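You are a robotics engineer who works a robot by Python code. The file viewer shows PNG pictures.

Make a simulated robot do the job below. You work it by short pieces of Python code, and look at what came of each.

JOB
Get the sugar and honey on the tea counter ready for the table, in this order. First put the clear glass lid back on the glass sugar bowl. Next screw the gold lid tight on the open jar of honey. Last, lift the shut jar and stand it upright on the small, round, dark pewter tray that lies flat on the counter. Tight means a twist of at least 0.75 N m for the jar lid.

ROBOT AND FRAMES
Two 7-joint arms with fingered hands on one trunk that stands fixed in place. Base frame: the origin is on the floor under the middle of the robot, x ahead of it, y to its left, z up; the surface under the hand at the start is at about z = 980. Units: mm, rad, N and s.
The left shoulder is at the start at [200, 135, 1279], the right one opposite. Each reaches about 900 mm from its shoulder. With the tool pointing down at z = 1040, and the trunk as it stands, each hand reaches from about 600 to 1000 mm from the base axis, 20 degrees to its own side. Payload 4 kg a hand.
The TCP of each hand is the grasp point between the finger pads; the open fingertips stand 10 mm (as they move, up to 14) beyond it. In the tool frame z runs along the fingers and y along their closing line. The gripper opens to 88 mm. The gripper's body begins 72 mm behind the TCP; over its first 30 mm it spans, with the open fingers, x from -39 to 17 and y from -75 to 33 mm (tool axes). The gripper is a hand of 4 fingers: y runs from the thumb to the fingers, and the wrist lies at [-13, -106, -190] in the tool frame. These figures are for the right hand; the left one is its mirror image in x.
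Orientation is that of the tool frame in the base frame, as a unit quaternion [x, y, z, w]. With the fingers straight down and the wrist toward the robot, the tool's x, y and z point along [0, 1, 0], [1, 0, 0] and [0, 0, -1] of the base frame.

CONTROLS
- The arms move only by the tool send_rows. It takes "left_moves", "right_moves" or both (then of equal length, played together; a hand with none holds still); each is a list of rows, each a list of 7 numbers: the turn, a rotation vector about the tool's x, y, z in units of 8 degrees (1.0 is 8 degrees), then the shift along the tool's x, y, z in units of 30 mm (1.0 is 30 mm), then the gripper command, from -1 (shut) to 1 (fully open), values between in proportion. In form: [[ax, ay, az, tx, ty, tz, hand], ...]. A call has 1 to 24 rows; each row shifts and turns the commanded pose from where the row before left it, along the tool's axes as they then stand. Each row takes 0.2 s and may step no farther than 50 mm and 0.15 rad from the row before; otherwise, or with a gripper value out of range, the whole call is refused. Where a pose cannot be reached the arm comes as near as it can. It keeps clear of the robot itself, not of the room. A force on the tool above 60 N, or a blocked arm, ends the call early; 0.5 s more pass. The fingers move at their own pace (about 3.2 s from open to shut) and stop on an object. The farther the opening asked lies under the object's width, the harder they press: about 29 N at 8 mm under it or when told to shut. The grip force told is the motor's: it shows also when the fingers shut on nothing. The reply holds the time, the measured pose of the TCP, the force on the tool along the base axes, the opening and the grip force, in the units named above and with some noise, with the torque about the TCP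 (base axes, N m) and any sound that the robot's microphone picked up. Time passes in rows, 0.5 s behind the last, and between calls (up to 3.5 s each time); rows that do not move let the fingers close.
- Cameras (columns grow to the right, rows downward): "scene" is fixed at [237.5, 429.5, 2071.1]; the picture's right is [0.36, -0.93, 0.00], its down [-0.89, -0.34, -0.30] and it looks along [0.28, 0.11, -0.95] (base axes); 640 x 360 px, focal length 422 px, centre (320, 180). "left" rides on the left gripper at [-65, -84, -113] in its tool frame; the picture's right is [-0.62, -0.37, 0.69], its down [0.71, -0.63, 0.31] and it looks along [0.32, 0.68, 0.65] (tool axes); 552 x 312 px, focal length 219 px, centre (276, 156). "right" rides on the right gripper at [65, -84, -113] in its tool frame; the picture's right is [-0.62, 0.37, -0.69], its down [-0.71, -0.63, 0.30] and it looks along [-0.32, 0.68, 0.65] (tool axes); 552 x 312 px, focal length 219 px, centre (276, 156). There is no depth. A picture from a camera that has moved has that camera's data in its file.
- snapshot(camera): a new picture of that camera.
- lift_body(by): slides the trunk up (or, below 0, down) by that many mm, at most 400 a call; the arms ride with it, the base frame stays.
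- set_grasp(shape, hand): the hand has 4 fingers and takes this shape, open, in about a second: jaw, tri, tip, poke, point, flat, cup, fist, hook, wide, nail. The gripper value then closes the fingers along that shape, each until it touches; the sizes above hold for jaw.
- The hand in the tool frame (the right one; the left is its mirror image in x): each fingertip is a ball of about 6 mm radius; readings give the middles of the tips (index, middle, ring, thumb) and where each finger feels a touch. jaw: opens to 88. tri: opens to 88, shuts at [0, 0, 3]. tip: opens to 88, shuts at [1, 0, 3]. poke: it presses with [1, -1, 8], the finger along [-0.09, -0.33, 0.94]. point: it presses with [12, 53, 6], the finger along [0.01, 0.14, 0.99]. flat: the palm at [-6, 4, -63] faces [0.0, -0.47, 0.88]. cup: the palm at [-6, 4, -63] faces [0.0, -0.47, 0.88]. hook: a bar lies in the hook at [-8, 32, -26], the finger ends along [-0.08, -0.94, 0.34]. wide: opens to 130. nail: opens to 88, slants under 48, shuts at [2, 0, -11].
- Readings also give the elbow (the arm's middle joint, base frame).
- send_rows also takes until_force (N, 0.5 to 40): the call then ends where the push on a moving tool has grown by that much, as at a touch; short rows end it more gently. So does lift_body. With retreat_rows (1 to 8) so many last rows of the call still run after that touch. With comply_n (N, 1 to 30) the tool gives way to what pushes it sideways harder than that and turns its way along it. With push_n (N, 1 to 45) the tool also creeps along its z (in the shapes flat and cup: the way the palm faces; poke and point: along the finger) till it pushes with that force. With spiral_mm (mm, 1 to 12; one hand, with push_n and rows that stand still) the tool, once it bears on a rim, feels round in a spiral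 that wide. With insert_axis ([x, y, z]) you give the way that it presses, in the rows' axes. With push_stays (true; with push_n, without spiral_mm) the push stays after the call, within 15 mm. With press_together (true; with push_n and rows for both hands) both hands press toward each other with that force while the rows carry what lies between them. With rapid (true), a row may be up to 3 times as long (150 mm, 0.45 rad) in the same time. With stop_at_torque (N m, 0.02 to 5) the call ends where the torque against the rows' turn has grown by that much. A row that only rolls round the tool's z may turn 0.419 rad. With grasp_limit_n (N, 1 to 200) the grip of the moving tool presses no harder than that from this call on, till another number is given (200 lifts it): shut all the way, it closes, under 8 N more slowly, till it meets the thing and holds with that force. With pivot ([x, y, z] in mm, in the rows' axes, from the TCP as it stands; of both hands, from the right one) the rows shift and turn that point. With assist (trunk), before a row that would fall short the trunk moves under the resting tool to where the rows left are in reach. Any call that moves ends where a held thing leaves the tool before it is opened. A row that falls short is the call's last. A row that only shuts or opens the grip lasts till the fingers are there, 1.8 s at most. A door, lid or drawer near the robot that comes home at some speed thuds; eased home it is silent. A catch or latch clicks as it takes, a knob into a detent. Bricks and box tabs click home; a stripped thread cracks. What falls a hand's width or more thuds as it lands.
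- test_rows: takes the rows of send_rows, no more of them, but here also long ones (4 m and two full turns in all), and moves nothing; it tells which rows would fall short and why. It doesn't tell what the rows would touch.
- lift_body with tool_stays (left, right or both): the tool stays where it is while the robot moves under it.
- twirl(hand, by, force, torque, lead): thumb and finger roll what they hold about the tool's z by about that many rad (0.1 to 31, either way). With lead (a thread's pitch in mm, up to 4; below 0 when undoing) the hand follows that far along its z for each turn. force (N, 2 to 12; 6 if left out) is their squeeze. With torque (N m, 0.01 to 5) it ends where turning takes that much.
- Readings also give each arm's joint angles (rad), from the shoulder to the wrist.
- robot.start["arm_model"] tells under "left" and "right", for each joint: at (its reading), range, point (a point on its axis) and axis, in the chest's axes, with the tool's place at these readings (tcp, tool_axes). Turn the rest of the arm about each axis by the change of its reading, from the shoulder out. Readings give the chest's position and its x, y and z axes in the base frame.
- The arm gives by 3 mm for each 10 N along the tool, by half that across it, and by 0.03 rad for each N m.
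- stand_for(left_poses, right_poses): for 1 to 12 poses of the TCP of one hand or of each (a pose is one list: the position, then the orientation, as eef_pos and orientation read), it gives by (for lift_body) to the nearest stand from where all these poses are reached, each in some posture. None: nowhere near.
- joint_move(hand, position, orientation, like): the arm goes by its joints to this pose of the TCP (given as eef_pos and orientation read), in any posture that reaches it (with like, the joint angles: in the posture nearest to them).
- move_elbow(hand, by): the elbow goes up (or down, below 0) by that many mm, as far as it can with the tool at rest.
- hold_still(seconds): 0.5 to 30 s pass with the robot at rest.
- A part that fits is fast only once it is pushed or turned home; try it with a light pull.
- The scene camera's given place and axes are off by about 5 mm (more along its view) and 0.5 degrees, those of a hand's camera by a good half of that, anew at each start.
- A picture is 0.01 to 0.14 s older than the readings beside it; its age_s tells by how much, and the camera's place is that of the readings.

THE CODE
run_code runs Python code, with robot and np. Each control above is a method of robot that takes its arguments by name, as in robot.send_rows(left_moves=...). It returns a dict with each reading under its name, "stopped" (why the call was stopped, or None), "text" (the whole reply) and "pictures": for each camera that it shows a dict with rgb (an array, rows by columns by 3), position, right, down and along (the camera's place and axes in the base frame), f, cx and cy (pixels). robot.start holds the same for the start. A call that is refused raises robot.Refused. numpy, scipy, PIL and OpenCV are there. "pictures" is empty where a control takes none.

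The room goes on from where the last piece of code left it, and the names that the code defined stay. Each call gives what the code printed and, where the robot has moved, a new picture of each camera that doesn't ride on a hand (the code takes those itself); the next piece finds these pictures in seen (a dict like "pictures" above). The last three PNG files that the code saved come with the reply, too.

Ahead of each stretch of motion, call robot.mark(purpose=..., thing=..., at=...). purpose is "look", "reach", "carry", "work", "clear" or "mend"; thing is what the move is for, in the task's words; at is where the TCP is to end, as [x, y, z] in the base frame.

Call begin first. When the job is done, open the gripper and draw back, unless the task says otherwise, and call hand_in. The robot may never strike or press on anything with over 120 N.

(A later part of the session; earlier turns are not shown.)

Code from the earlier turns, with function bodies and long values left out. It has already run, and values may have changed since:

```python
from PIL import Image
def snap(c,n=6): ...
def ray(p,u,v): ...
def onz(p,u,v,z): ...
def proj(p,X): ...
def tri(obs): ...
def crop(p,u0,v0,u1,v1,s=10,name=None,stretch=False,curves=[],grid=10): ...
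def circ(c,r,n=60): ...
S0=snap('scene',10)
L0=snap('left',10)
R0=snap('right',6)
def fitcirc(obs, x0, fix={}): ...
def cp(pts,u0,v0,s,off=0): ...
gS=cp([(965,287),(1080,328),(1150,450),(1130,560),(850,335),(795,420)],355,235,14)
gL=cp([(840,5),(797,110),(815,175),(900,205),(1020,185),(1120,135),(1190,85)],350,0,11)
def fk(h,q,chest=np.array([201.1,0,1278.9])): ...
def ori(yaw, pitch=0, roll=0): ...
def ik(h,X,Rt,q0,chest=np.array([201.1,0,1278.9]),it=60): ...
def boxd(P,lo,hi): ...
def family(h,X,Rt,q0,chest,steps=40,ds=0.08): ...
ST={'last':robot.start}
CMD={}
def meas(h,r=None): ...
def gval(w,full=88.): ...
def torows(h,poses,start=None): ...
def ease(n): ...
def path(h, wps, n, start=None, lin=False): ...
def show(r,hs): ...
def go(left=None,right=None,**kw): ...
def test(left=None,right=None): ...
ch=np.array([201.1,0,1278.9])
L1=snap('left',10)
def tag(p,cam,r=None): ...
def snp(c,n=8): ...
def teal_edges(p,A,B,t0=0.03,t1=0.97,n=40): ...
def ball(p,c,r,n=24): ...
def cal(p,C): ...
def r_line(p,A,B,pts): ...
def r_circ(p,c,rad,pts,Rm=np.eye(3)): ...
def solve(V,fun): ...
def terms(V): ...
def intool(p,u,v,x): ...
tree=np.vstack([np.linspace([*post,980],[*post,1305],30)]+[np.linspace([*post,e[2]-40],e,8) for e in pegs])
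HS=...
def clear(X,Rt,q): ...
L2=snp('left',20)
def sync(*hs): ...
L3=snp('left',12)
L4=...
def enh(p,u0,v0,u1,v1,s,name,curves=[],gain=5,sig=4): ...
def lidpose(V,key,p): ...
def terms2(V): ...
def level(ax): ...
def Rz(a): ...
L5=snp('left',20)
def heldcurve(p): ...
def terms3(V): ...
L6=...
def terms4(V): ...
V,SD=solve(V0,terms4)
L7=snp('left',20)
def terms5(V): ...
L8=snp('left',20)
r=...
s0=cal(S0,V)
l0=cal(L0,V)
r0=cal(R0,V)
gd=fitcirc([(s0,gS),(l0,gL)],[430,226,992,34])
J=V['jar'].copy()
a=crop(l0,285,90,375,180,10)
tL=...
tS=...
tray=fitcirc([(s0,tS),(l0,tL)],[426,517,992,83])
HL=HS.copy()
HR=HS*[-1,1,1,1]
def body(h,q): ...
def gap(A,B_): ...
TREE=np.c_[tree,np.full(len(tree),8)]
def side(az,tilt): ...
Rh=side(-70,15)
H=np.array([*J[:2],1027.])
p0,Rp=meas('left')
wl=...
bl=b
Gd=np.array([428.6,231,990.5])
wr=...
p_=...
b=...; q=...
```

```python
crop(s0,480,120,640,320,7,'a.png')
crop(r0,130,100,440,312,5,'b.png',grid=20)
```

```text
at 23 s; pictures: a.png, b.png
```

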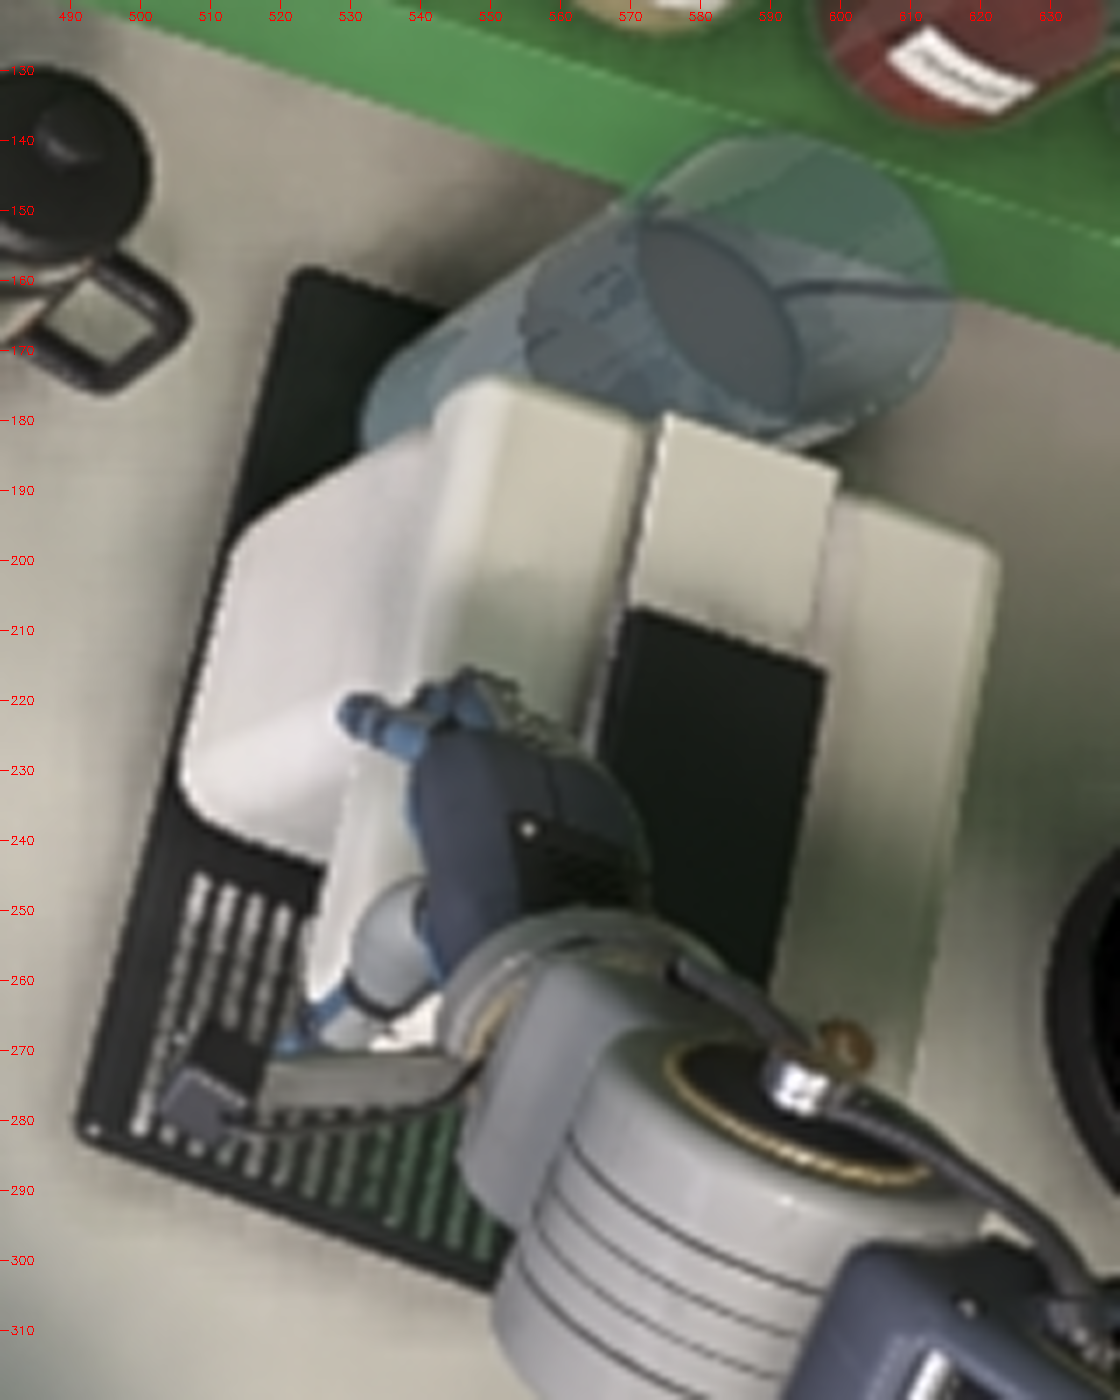

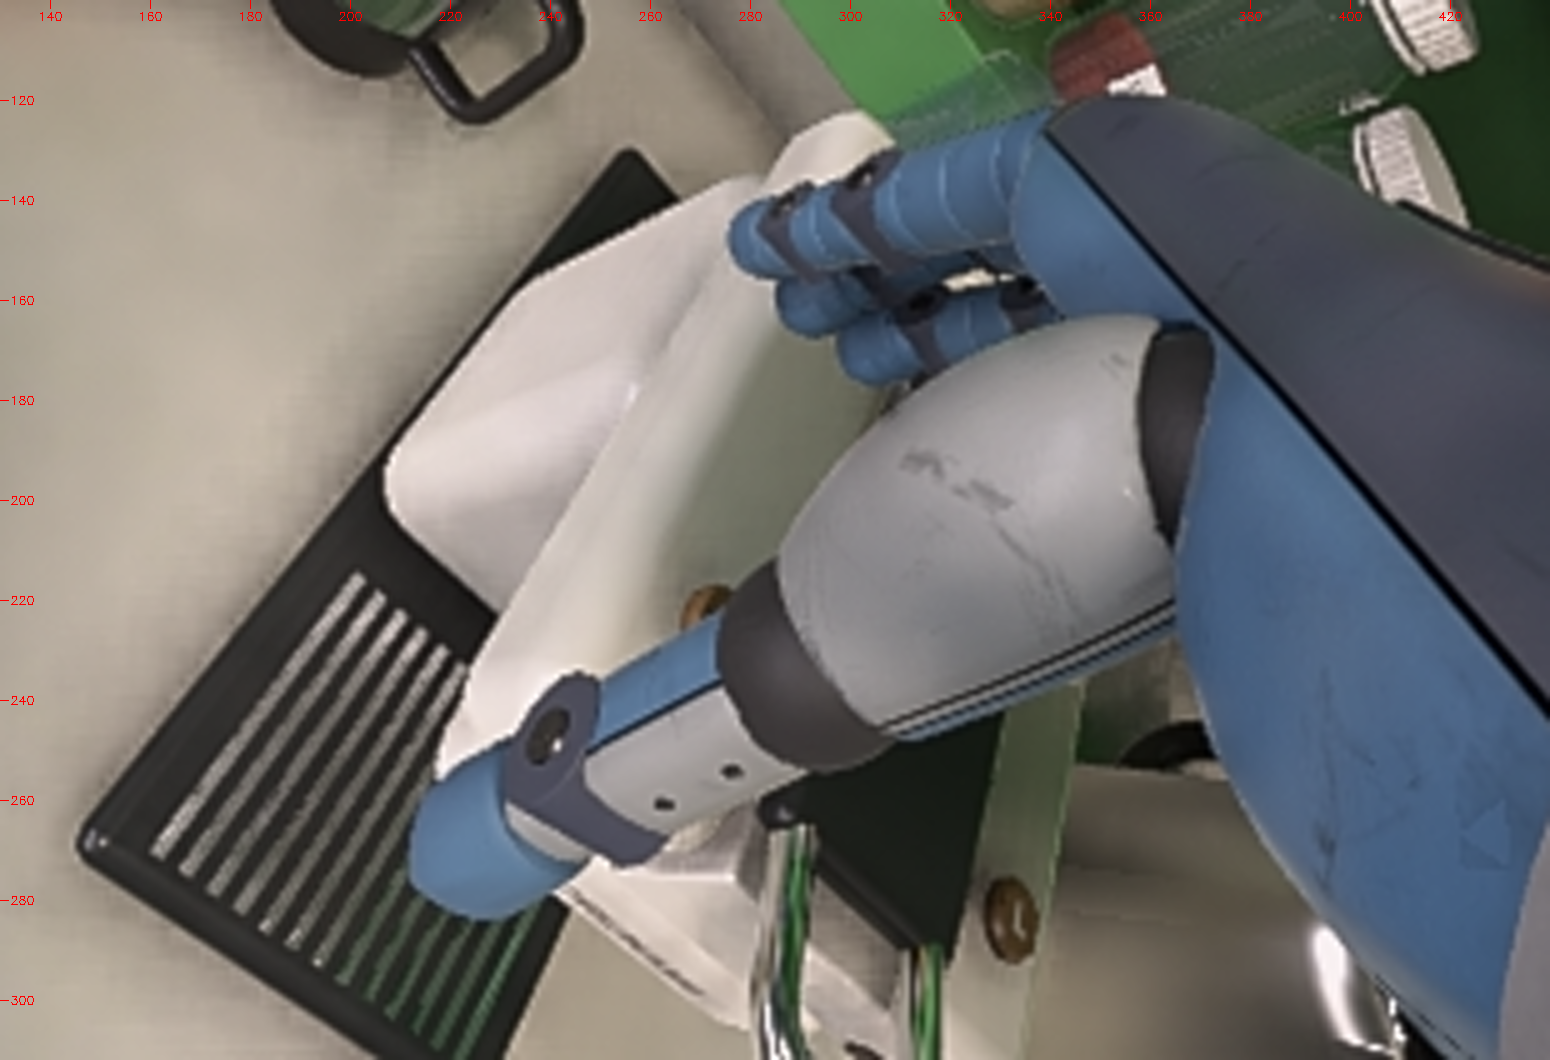

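```python
print('base corner',tri([(s0,492.5,281.7),(r0,147.5,268.5)]))
print('base back',tri([(s0,523,158.5),(r0,256,130)]))
print('button',tri([(s0,600.5,270),(r0,332.5,284)]))
print('top corner',tri([(s0,548,175),(r0,300,124)]))
for z in (1170,1200,1230): print('front-left',onz(r0,222,252,z),'lever',onz(r0,287,312,z),onz(r0,288,266,z))
for X_,nm in [(Gd,'pick'),(np.array([*J[:2],1068]),'jar')]:
  for yw in [160,130,100,70,40,10,-20,-50]:
    seen_=[]
    for q0 in ([-0.25,1.2,1.2,1.8,-1,0.9,-np.radians(yw-95)],[-0.5,0.6,0.7,2,-1,0.6,-np.radians(yw-95)]):
        F=family('right',X_,ori(yw),q0,ch,steps=45)
        if F: break
    s=''
    for tgt in [0.3,0.7,1.1]:
        if not F: continue
        q=min(F,key=lambda q:abs(q[2]-tgt)); b=body('right',q)
        s+=' | %s el%s L%d'%(q[[2,4,5,6]],fk('right',q)[2][3].round(),gap(b[15:],bl)[0])
    print(nm,yw,s)
```

```text
base corner (array([ 451.3 ,   73.89, 1021.95]), [array([0. , 0.1]), array([-0. , -0.1])])
base back (array([804.83,  64.9 , 989.65]), [array([-0.,  0.]), array([0., 0.])])
button (array([ 516.71,  -65.84, 1193.  ]), [array([0. , 0.2]), array([-0. , -0.3])])
top corner (array([ 686.72,   68.45, 1179.58]), [array([0.3, 0.1]), array([-0.4, -0.3])])
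front-left [ 474.22   68.93 1170.  ] lever [ 468.98  -31.68 1170.  ] [ 507.16  -12.35 1170.  ]
front-left [ 464.36   84.19 1200.  ] lever [ 459.94   -0.55 1200.  ] [ 492.1    15.73 1200.  ]
front-left [ 454.49   99.44 1230.  ] lever [ 450.9    30.58 1230.  ] [ 477.03   43.81 1230.  ]
pick 160  | [ 0.32  0.46  0.76 -2.41] el[ 464.   45. 1450.] L101 | [ 0.71 -0.1   0.7  -1.95] el[ 516.  -17. 1411.] L101 | [ 1.09 -0.72  0.85 -1.46] el[ 554.  -77. 1330.] L101
pick 130  | [ 0.32  1.02  0.47 -2.53] el[ 463.   24. 1470.] L113 | [ 0.71  0.15  0.28 -1.79] el[ 516.  -44. 1430.] L113 | [ 1.11 -1.09  0.51 -0.74] el[ 558. -120. 1333.] L113
pick 100  | [ 0.78 -2.85  0.2   1.6 ] el[ 521.  -64. 1430.] L121 | [ 0.78 -2.85  0.2   1.6 ] el[ 521.  -64. 1430.] L121 | [ 1.11 -2.07  0.5   0.6 ] el[ 558. -137. 1332.] L121
pick 70  | [ 0.66 -2.86  0.61  2.21] el[ 491.  -13. 1456.] L119 | [ 0.69 -2.82  0.62  2.16] el[ 497.  -20. 1451.] L119 | [ 1.1  -2.48  0.88  1.47] el[ 557. -111. 1334.] L120
pick 40  | [ 0.3  -2.59  0.74  2.82] el[ 395.   84. 1492.] L58 | [ 0.7  -2.44  0.95  2.44] el[ 475.   26. 1451.] L75 | [ 1.11 -2.41  1.31  1.99] el[ 550.  -56. 1329.] L80
pick 10  | [ 0.31 -1.97  0.81  2.86] el[ 365.  111. 1487.] L32 | [ 0.7  -2.    1.11  2.69] el[ 448.   68. 1447.] L54 | [ 1.1  -2.14  1.55  2.46] el[ 528.    6. 1339.] L66
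pick -20  | [ 0.28 -1.39  0.89  2.84] el[ 348.  130. 1476.] L29 | [ 0.68 -1.57  1.2   2.87] el[ 429.   95. 1439.] L47 | [ 1.1  -1.81  1.67  2.82] el[ 509.   44. 1338.] L47
pick -50  | [ 0.28 -0.94  1.04  2.88] el[ 354.  140. 1457.] L41 | [ 0.57 -1.14  1.23  3.  ] el[ 410.  116. 1435.] L41 | [ 0.57 -1.14  1.23  3.  ] el[ 410.  116. 1435.] L41
jar 160  | [ 0.28  0.5   0.95 -2.13] el[ 405.   98. 1465.] L76 | [ 0.68  0.07  0.88 -1.83] el[ 460.   62. 1437.] L76 | [ 1.12 -0.5   0.95 -1.43] el[ 512.   25. 1371.] L76
jar 130  | [ 0.31  0.8   0.56 -2.  ] el[ 402.   73. 1496.] L81 | [ 0.71  0.16  0.43 -1.5 ] el[ 461.   32. 1466.] L81 | [ 1.09 -0.69  0.52 -0.82] el[ 516.   -7. 1402.] L81
jar 100  | [ 0.64  0.79  0.01 -1.63] el[ 434.   34. 1498.] L85 | [ 0.71 -1.48  0.05  0.61] el[ 445.   27. 1491.] L85 | [ 1.11 -1.68  0.42  0.59] el[ 514.  -18. 1417.] L85
jar 70  | [ 0.3  -2.72  0.26  2.55] el[ 352.   77. 1531.] L64 | [ 0.7  -2.25  0.43  1.92] el[ 419.   45. 1504.] L76 | [ 1.12 -2.11  0.76  1.51] el[ 500.    4. 1427.] L80
jar 40  | [ 0.31 -1.9   0.53  2.3 ] el[ 325.   97. 1527.] L22 | [ 0.69 -1.92  0.77  2.16] el[ 393.   75. 1502.] L34 | [ 1.11 -2.02  1.13  1.97] el[ 478.   45. 1425.] L37
jar 10  | [ 0.3  -1.39  0.81  2.33] el[ 306.  121. 1511.] L-1 | [ 0.68 -1.56  1.06  2.36] el[ 373.  107. 1486.] L12 | [ 1.1  -1.79  1.43  2.31] el[ 454.   86. 1412.] L14
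jar -20  | [ 0.32 -1.04  1.11  2.46] el[ 305.  145. 1483.] L-2 | [ 0.69 -1.27  1.33  2.56] el[ 368.  133. 1456.] L17 | [ 1.08 -1.54  1.64  2.61] el[ 431.  119. 1394.] L30
jar -50  | [ 0.31 -0.74  1.37  2.66] el[ 312.  164. 1449.] L16 | [ 0.68 -1.01  1.55  2.8 ] el[ 367.  152. 1423.] L34 | [ 1.09 -1.31  1.81  2.92] el[ 421.  138. 1367.] L34
at 23 s; pictures: none, as the robot has not moved
```

```python
sync('left'); p0,Rp=meas('left')
robot.mark(purpose='clear',thing='clear glass lid',at=[540,570,1135])
r=go(left=[(p0,Rp,gval(38))],grasp_limit_n=200)
L9=snp('left',20); l9=cal(L9,V)
enh(l9,260,95,410,280,6,'a.png')
```

```text
t 24.0 stopped None
left pos [ 808.   485.2 1084.3] err [1.4 0.5 0.4] rot err deg [ 0.55  0.19 -0.14] F [0.2, -1.0, -0.3] T [0.02, -0.04, -0.01] w 39.3 gf 0.1
   q [1.084, 1.382, 0.771, 0.915, 0.482, 0.983, -2.798] elbow [388.7, 441.4, 1320.0] tips [[-6.9, 25.5, 2.7], [7.8, 26.3, 3.0], [21.6, -6.3, -46.2], [-0.5, -25.4, 1.8]]
   left_mean force [-0.24, 0.19, 1.22]
   right_mean force [-0.02, -0.13, -0.3]
   left joints allow a turn about the tool's z of [1.396, -1.396]
chest [201.2, 0.9, 1278.5]
at 24 s; pictures: scene, a.png
```

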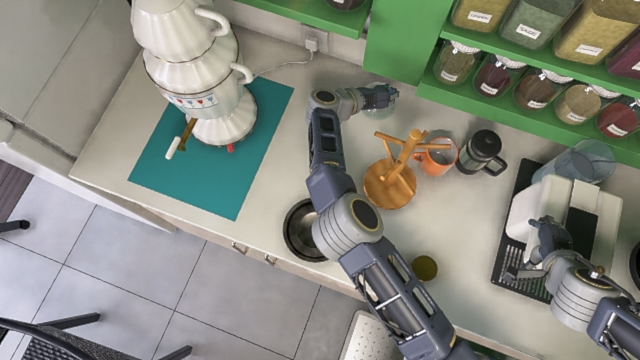

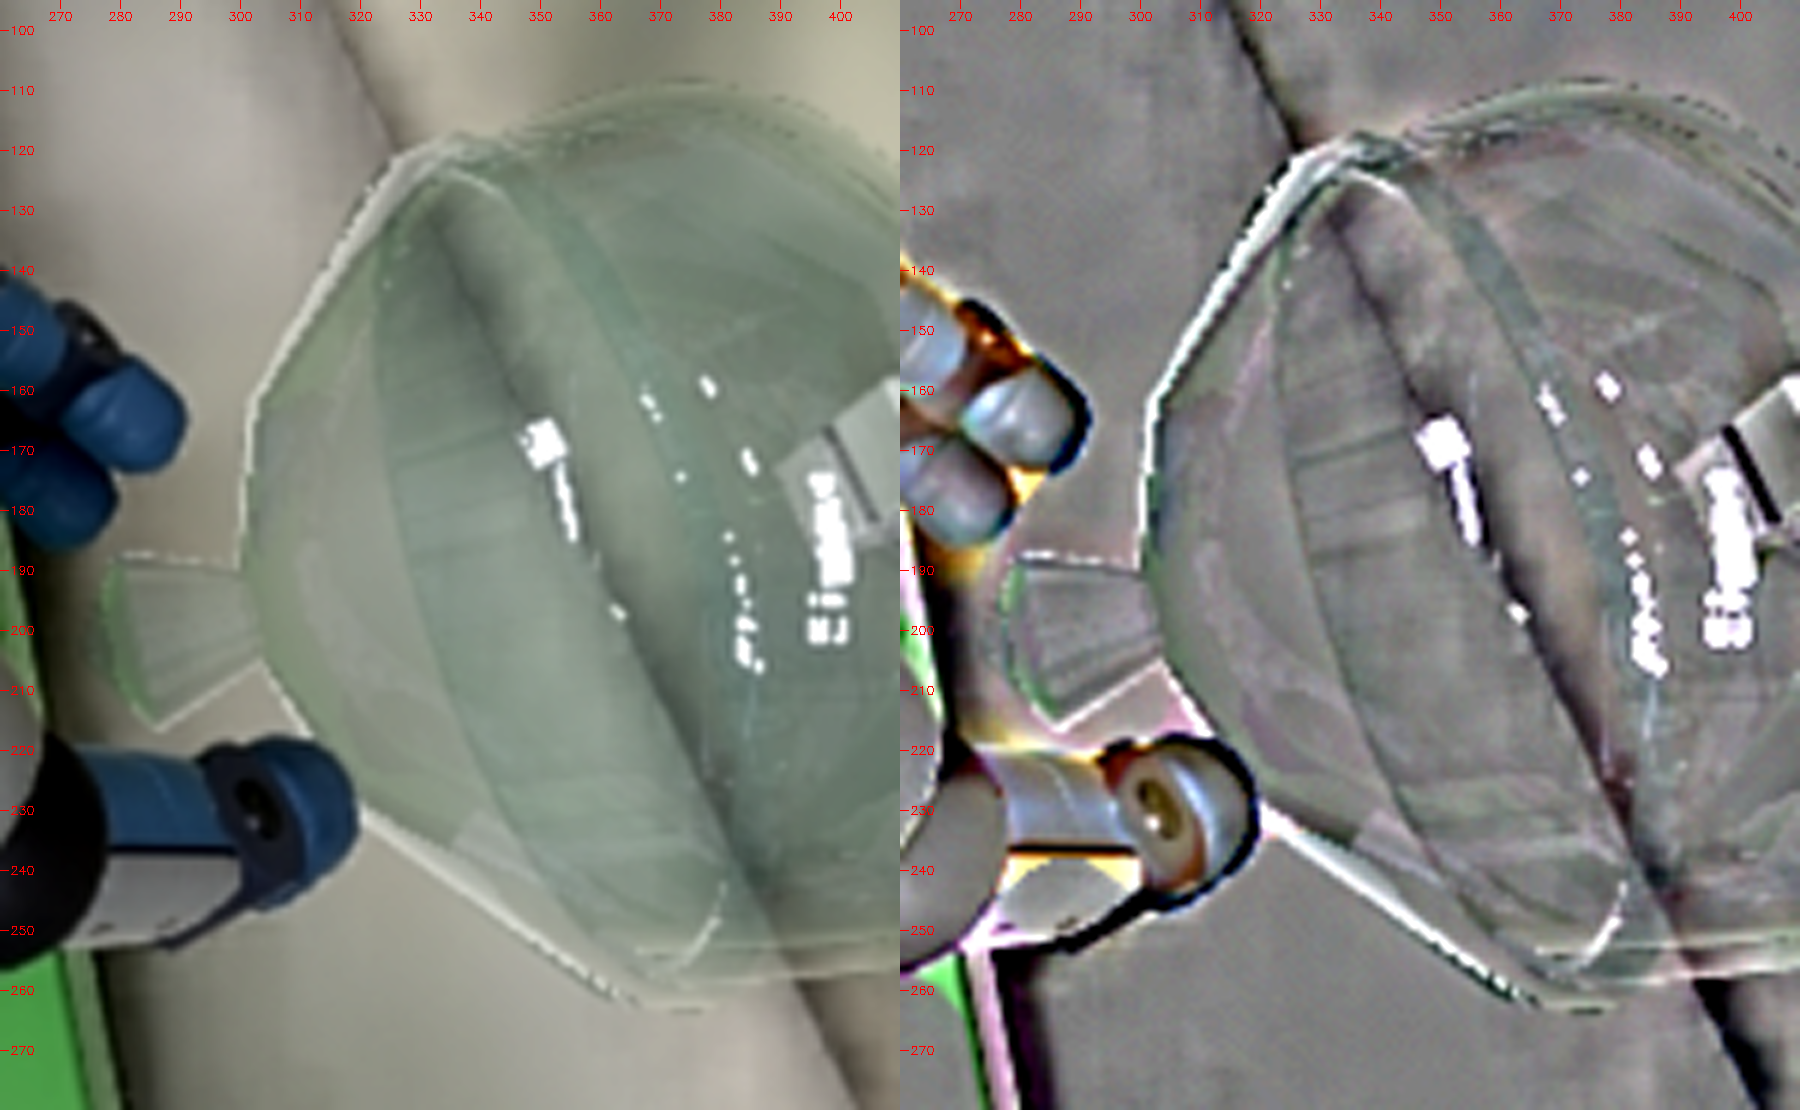

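```python
sync('left'); p0,Rp=meas('left'); print(Rp[:,2])
wl=[(p0-Rp[:,2]*35,Rp,gval(38)),([680,550,1125],ori(-76,8,38),gval(55)),([520,560,1120],ori(-62,12,5),1)]
pl=path('left',wl,14)
q=np.array(ST['last']['left_joint angles'])
for i,(p_,R_,g_) in enumerate(pl):
    q,e=ik('left',p_,R_,q,it=200)
    if i%2: print('  ',p_.round(),q,round(e,3),*clear(p_,R_,q))
t=test(left=pl)
if 'every row is in reach' in t['text']:
    r=go(left=pl)
    L10=snp('left',15); S10=snp('scene',10); l10=cal(L10,V); s10=cal(S10,V)
    crop(l10,0,0,552,312,3,'a.png',grid=50)
    a=crop(s0,345,65,415,130,12,stretch=True); b=crop(s10,345,65,415,130,12,stretch=True); Image.fromarray(np.hstack([a,b])).save('b.png')
```

```text
[ 0.76  0.01 -0.65]
   [ 787.  485. 1104.] [ 1.14  1.32  0.78  1.02  0.49  0.96 -2.81] 0.0 pil 36 tree-hand 65 fore 56 samo 119 lid-samo 262 [ 372.  447. 1342.]
   [ 752.  499. 1116.] [ 1.21  1.25  0.76  1.11  0.48  0.98 -2.78] 0.0 pil 71 tree-hand 49 fore 78 samo 109 lid-samo 238 [ 348.  453. 1369.]
   [ 705.  539. 1124.] [ 1.26  1.21  0.7   1.08  0.44  1.09 -2.71] 0.0 pil 117 tree-hand 64 fore 121 samo 79 lid-samo 187 [ 329.  457. 1382.]
   [ 651.  553. 1125.] [ 1.31  1.14  0.63  1.12  0.42  1.16 -2.6 ] 0.0 pil 167 tree-hand 73 fore 153 samo 76 lid-samo 167 [ 309.  457. 1402.]
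   [ 596.  558. 1124.] [ 1.34  1.09  0.55  1.16  0.4   1.26 -2.46] 0.0 pil 215 tree-hand 95 fore 180 samo 80 lid-samo 165 [ 296.  455. 1418.]
   [ 549.  560. 1122.] [ 1.36  1.06  0.49  1.18  0.37  1.35 -2.35] 0.0 pil 257 tree-hand 116 fore 203 samo 88 lid-samo 172 [ 285.  455. 1426.]
   [ 520.  560. 1120.] [ 1.38  1.05  0.45  1.2   0.36  1.4  -2.3 ] 0.0 pil 284 tree-hand 119 fore 217 samo 96 lid-samo 180 [ 278.  455. 1430.]
{'text': 'every row is in reach\nleft fingertips at the last pose, as now bent (base frame): [[525.0, 533.0, 1122.0], [538.0, 540.0, 1123.0], [526.0, 581.0, 1166.0], [507.0, 581.0, 1113.0]]', 'every row is in reach': '', 'left fingertips at the last pose, as now bent (base frame)': [[525.0, 533.0, 1122.0], [538.0, 540.0, 1123.0], [526.0, 581.0, 1166.0], [507.0, 581.0, 1113.0]]}
t 27.3 stopped None
left pos [ 519.3  558.7 1120.4] err [-0.7 -1.3  0.4] rot err deg [0.04 0.2  0.23] F [1.1, 0.0, 0.7] T [0.0, 0.0, 0.05] w 85.5 gf 0.0
   q [1.396, 1.038, 0.476, 1.22, 0.344, 1.386, -2.29] elbow [275.2, 456.2, 1433.4] tips [[-8.2, 49.9, 2.2], [6.3, 49.7, 3.2], [21.6, -6.3, -46.2], [0.7, -50.1, 1.2]]
   left joints allow a turn about the tool's z of [1.396, -6.283]
chest [200.9, 0.9, 1278.6]
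at 27 s; pictures: scene, a.png, b.png
```

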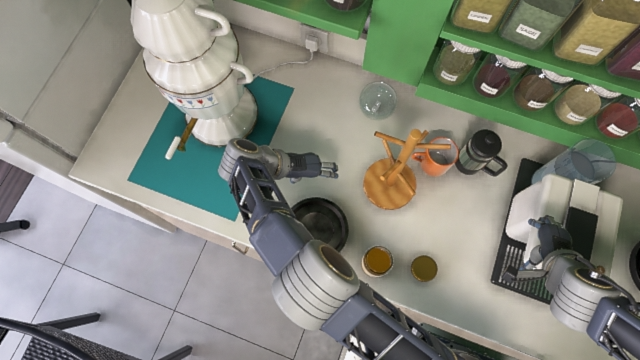

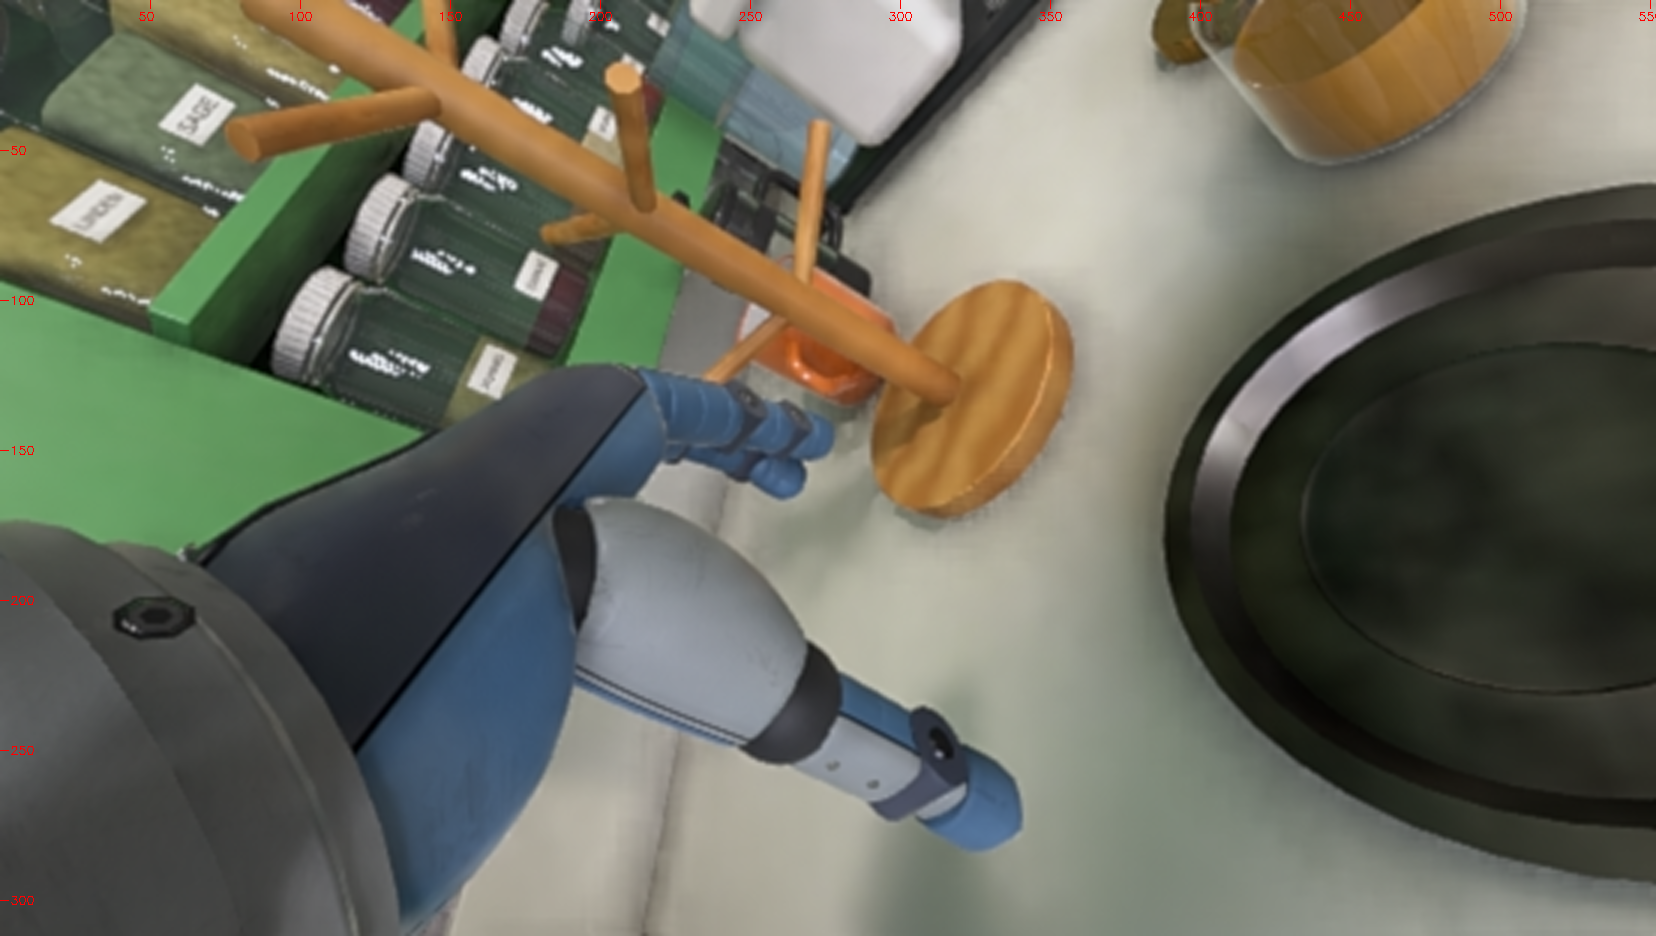

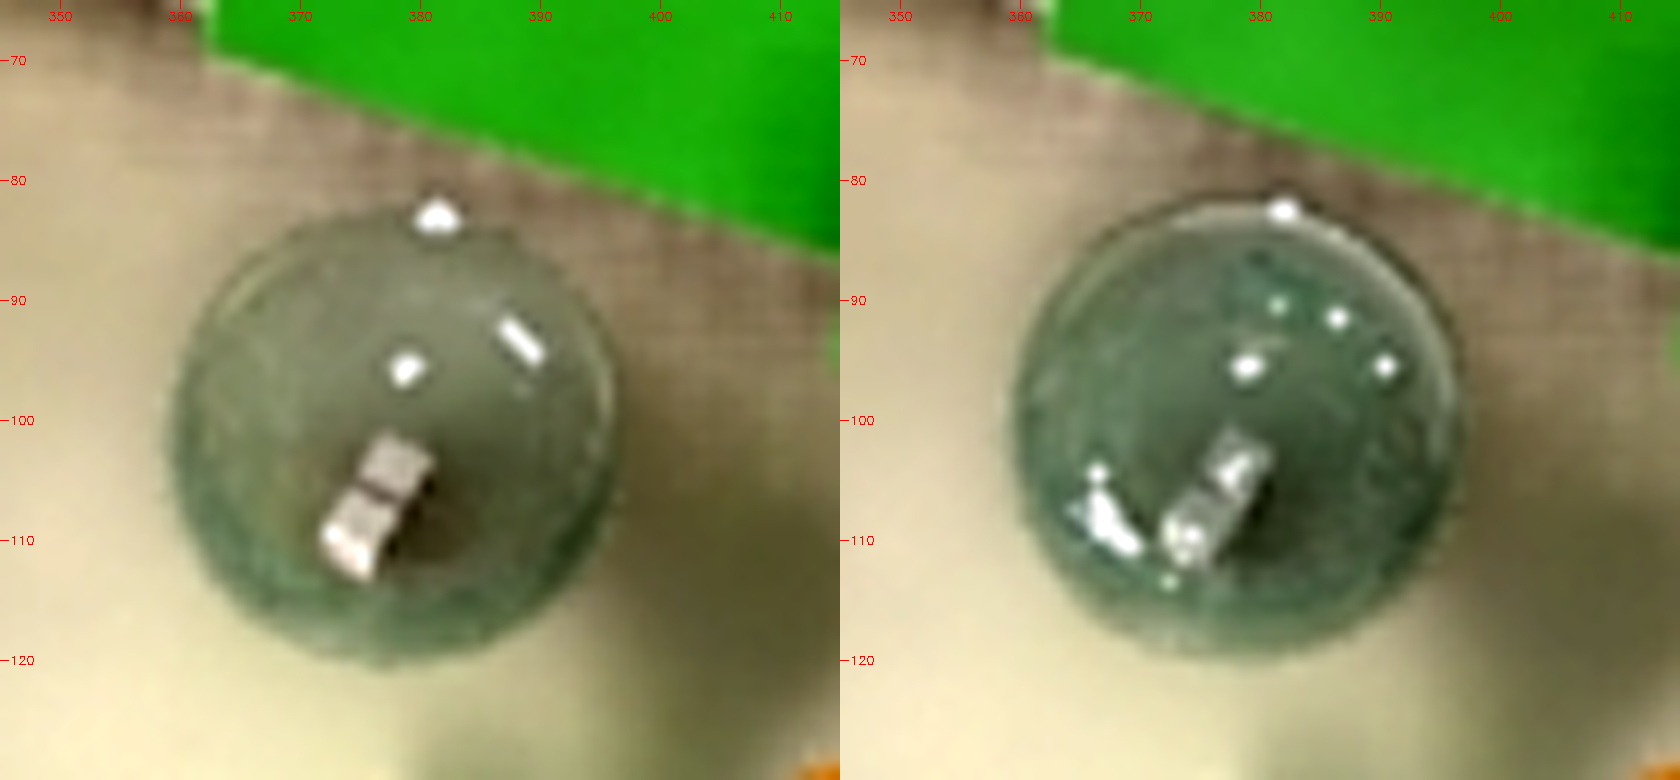

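```python
Rh=side(-70,12); H=np.array([*J[:2],1025.])
robot.mark(purpose='reach',thing='jar of honey',at=[float(x) for x in H])
r=robot.set_grasp(shape='jaw',hand='left'); r=robot.set_grasp(shape='tri',hand='right'); ST['last']=r
sync('left','right'); CMD['left'][2]=1; CMD['right'][2]=1
pl=path('left',[([420,500,1090],ori(-35,15,-40),1),(H-Rh[:,2]*70+[0,0,8],Rh,1)],19)
pl=pl+[pl[-1]]*3
YP=30
pr=path('right',[([470,175,1238],ori(18),1),([434,226,1140],ori(YP),1),([428.6,231,1035],ori(YP),1)],18)
pr=[tuple(CMD['right'])]*4+pr
ql=np.array(r['left_joint angles']);qr=np.array(r['right_joint angles'])
for i,(a,b_) in enumerate(zip(pl,pr)):
    ql,e1=ik('left',a[0],a[1],ql,it=200); qr,e2=ik('right',b_[0],b_[1],qr,it=200); A=body('left',ql);B_=body('right',qr)
    if i%2: print(i,ql,qr,gap(A,B_),'machine',int((boxd(B_[:,:3],[440,-90,980],[800,88,1215])-B_[:,3]).min()),'low',int((A[:,2]-A[:,3]).min()))
rows=np.array(torows('left',pl)); mx=np.linalg.norm(rows[:,:3],axis=1).max()*8; print('max turn',mx)
t=test(left=pl,right=pr)
```

```text
1 [ 1.4   1.05  0.45  1.22  0.35  1.43 -2.22] [-0.55  0.02  0.32  2.34 -1.03  0.58  1.7 ] (120, (34, 17)) machine 23 low 1101
3 [ 1.41  1.06  0.41  1.24  0.36  1.49 -2.12] [-0.55  0.02  0.32  2.34 -1.03  0.58  1.7 ] (122, (34, 17)) machine 23 low 1093
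5 [ 1.42  1.09  0.36  1.27  0.38  1.56 -1.98] [-0.57  0.04  0.34  2.32 -1.04  0.56  1.68] (109, (34, 17)) machine 34 low 1085
7 [ 1.42  1.12  0.3   1.29  0.41  1.63 -1.83] [-0.6   0.08  0.37  2.3  -1.07  0.53  1.66] (89, (34, 17)) machine 56 low 1076
9 [ 1.47  1.14  0.27  1.39  0.51  1.6  -1.71] [-0.63  0.11  0.4   2.29 -1.13  0.48  1.65] (74, (34, 17)) machine 74 low 1067
11 [ 1.54  1.15  0.23  1.52  0.62  1.54 -1.63] [-0.7   0.2   0.4   2.3  -1.33  0.47  1.84] (58, (34, 17)) machine 87 low 1056
13 [ 1.6   1.16  0.2   1.64  0.72  1.48 -1.57] [-0.77  0.32  0.38  2.32 -1.67  0.47  2.16] (54, (33, 17)) machine 88 low 1041
15 [ 1.65  1.17  0.18  1.75  0.81  1.42 -1.54] [-0.78  0.44  0.39  2.34 -1.94  0.53  2.41] (45, (32, 30)) machine 77 low 1029
17 [ 1.68  1.17  0.16  1.83  0.89  1.37 -1.52] [-0.77  0.56  0.41  2.34 -2.1   0.61  2.56] (41, (31, 29)) machine 73 low 1020
19 [ 1.69  1.18  0.16  1.86  0.91  1.35 -1.52] [-0.77  0.67  0.41  2.34 -2.19  0.69  2.64] (40, (31, 29)) machine 74 low 1017
21 [ 1.69  1.18  0.16  1.86  0.91  1.35 -1.52] [-0.77  0.73  0.41  2.33 -2.25  0.73  2.69] (43, (31, 29)) machine 74 low 1017
max turn 7.638764131293741
{'text': 'every row is in reach\nleft fingertips at the last pose, as now bent (base frame): [[419.0, 429.0, 1051.0], [420.0, 431.0, 1038.0], [418.0, 436.0, 1024.0], [326.0, 397.0, 1047.0]]\nright fingertips at the last pose, as now bent (base frame): [[466.0, 260.0, 1033.0], [474.0, 248.0, 1032.0], [433.0, 208.0, 1078.0], [384.0, 204.0, 1034.0]]', 'every row is in reach': '', 'left fingertips at the last pose, as now bent (base frame)': [[419.0, 429.0, 1051.0], [420.0, 431.0, 1038.0], [418.0, 436.0, 1024.0], [326.0, 397.0, 1047.0]], 'right fingertips at the last pose, as now bent (base frame)': [[466.0, 260.0, 1033.0], [474.0, 248.0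, 1032.0], [433.0, 208.0, 1078.0], [384.0, 204.0, 1034.0]]}
at 29 s; pictures: scene
```

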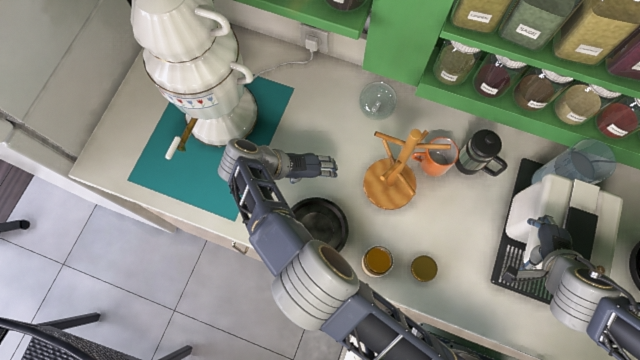

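```python
r=go(left=pl,right=pr)
L11=snp('left',12); R11=snp('right',12); S11=snp('scene',8)
l11=cal(L11,V); r11=cal(R11,V)
tp,tR=meas('right'); tipsR=tp+np.array(r['right_fingertips'])@tR.T
crop(l11,0,0,552,312,3,'a.png',grid=50,curves=[circ(J[:3],J[3]),circ([*J[:2],981],35),circ(gd[0][:3],gd[0][3])])
crop(r11,0,0,552,312,3,'b.png',grid=50,curves=[circ(J[:3],J[3]),circ(gd[0][:3],gd[0][3]),circ([*gd[0][:2],980],gd[0][3])]+[ball(r11,t,6) for t in tipsR[[0,1,3]]])
```

```text
t 34.7 stopped None
left pos [ 371.8  415.6 1047.2] err [-0.21  1.38 -0.35] rot err deg [ 0.09  0.13 -0.19] F [-0.2, -0.5, 0.2] T [-0.01, 0.01, 0.02] w 85.2 gf 0.1
   q [1.67, 1.169, 0.138, 1.857, 0.918, 1.37, -1.529] elbow [171.4, 482.3, 1384.4] tips [[-4.9, 49.6, 1.1], [8.8, 49.7, 3.2], [23.5, 49.1, 0.4], [0.7, -50.1, 1.2]]
right pos [ 427.1  229.3 1035.3] err [-1.5 -1.7  0.3] rot err deg [-0.04  0.16  0.1 ] F [0.4, 0.5, 0.0] T [-0.04, 0.01, 0.01] w 86.5 gf 0.0
   q [-0.752, 0.724, 0.431, 2.34, -2.244, 0.74, 2.683] elbow [380.8, 53.1, 1525.1] tips [[7.6, 49.2, 1.8], [-6.0, 49.7, 3.4], [-21.3, -5.7, -46.3], [0.3, -49.8, 1.1]]
   left joints allow a turn about the tool's z of [1.745, -3.142]
   right joints allow a turn about the tool's z of [3.142, -4.189]
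chest [200.8, 1.1, 1279.0]
at 35 s; pictures: scene, a.png, b.png
```

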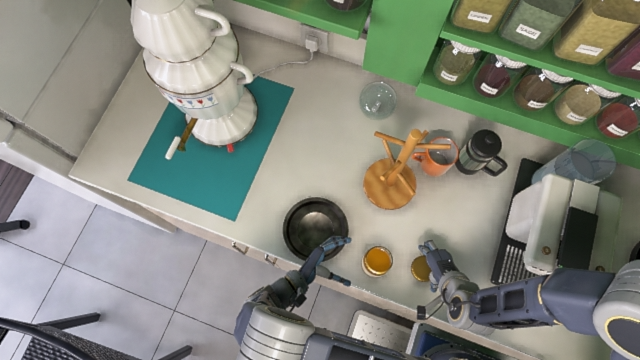

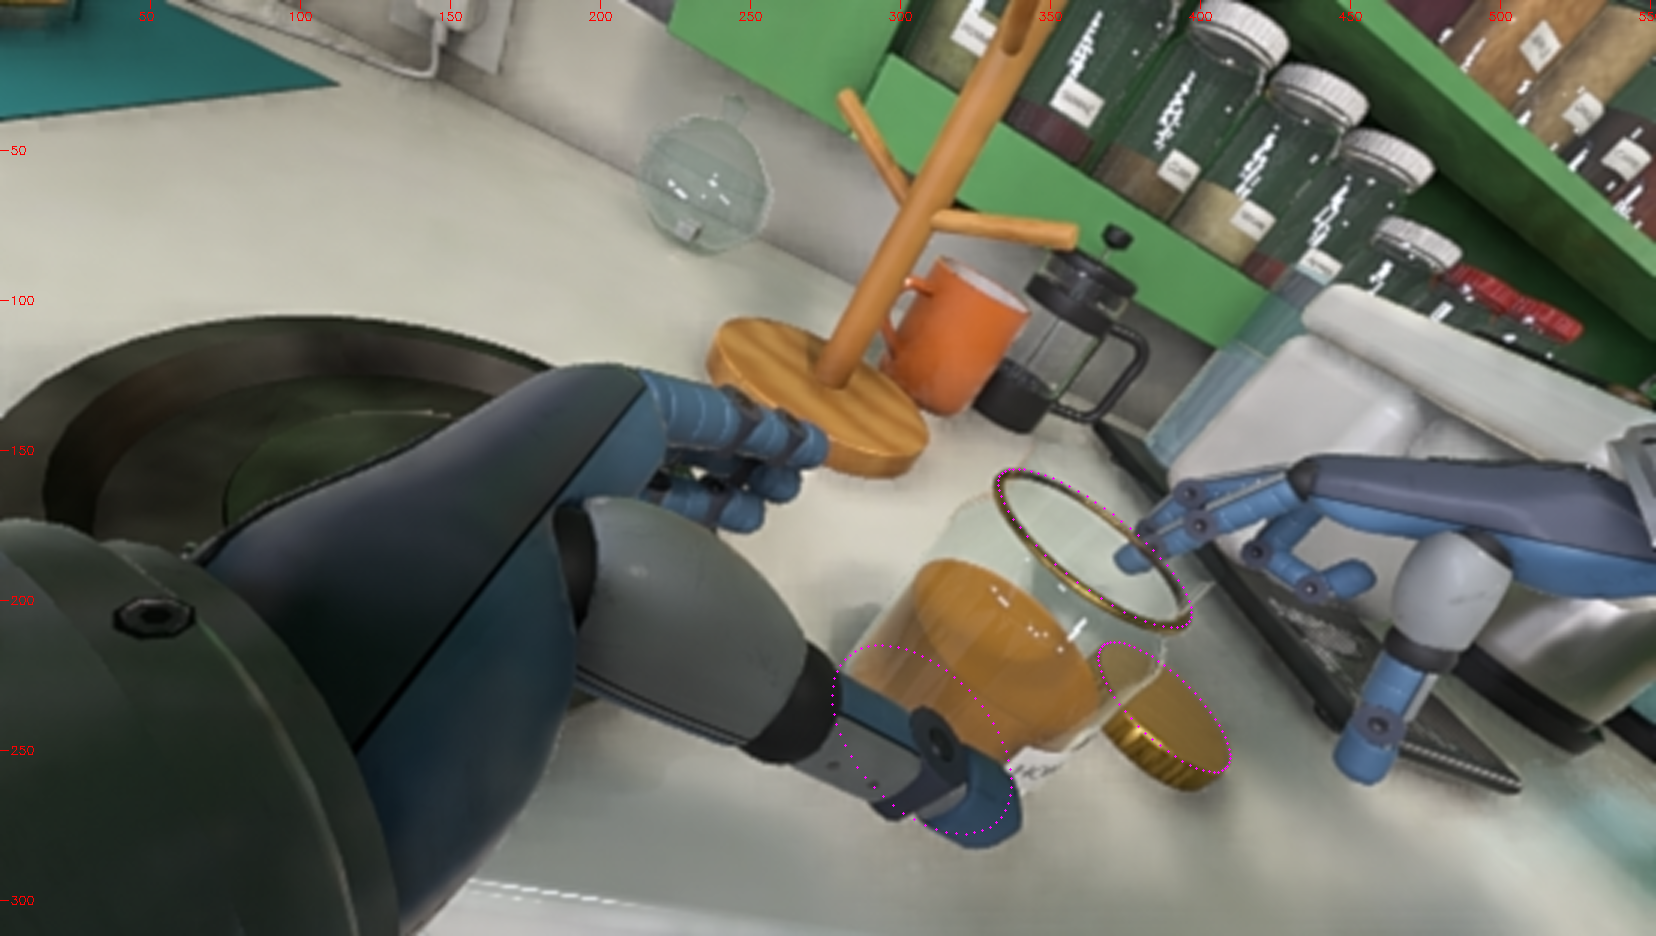

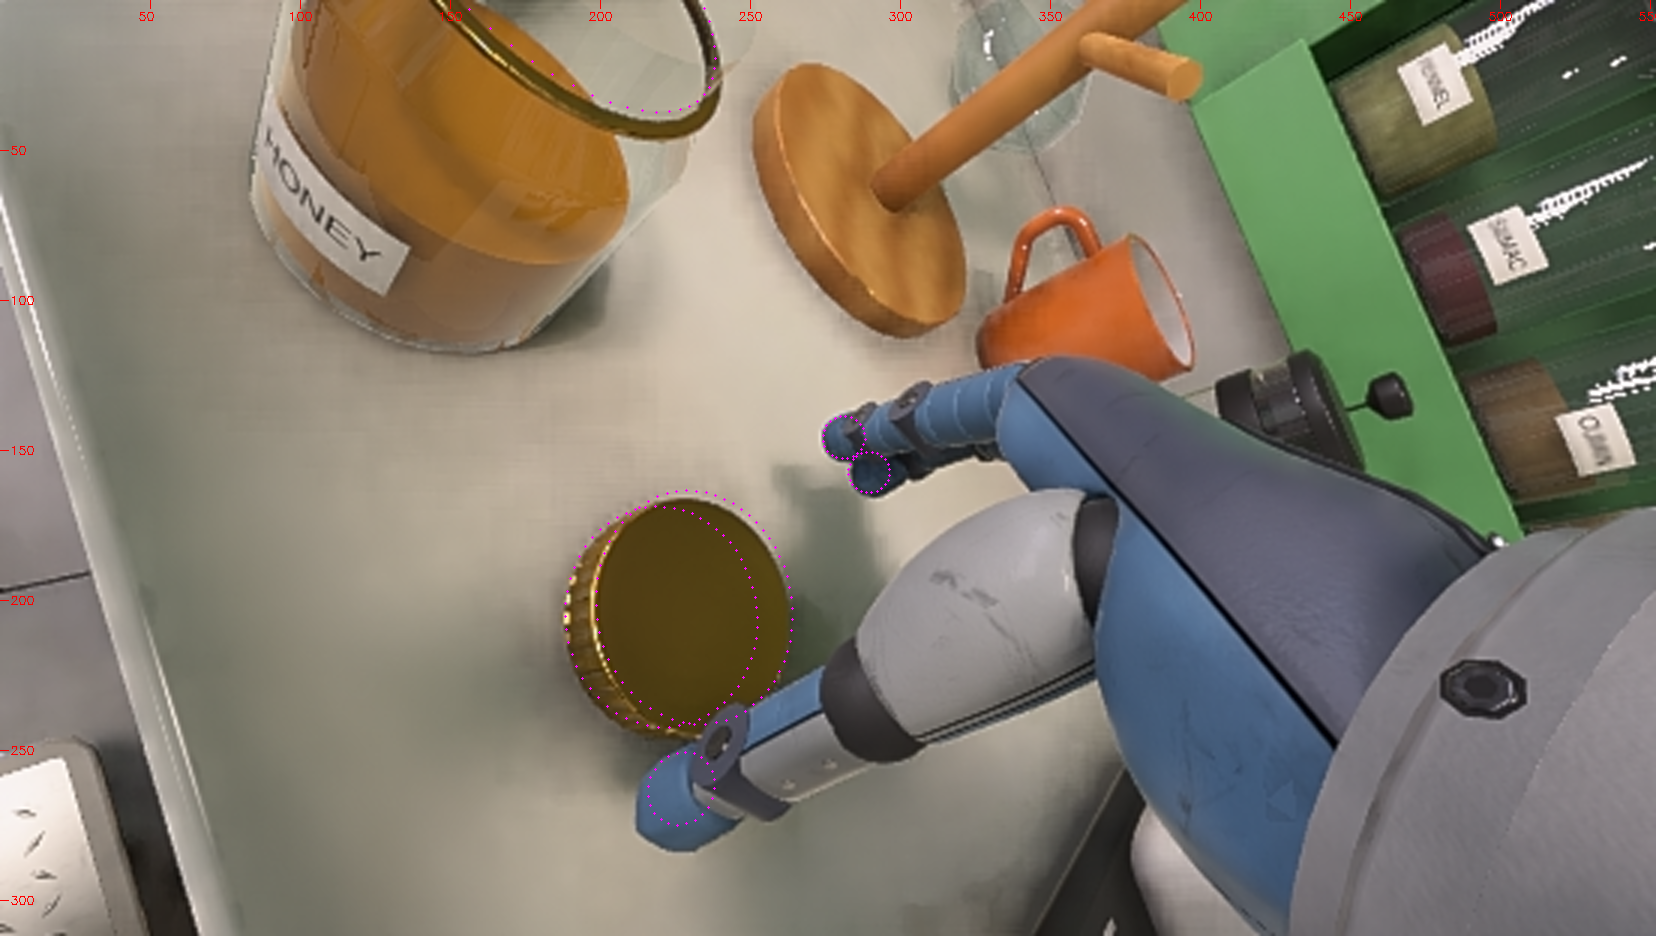

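```python
crop(r11,175,125,315,295,8,'a.png',curves=[ball(r11,t,6) for t in tipsR[[0,1,3]]])
crop(l11,320,145,480,275,10,'b.png',curves=[ball(l11,t,6) for t in tipsR])
crop(r11,70,0,260,125,8,'c.png')
```

```text
at 35 s; pictures: a.png, b.png, c.png
```

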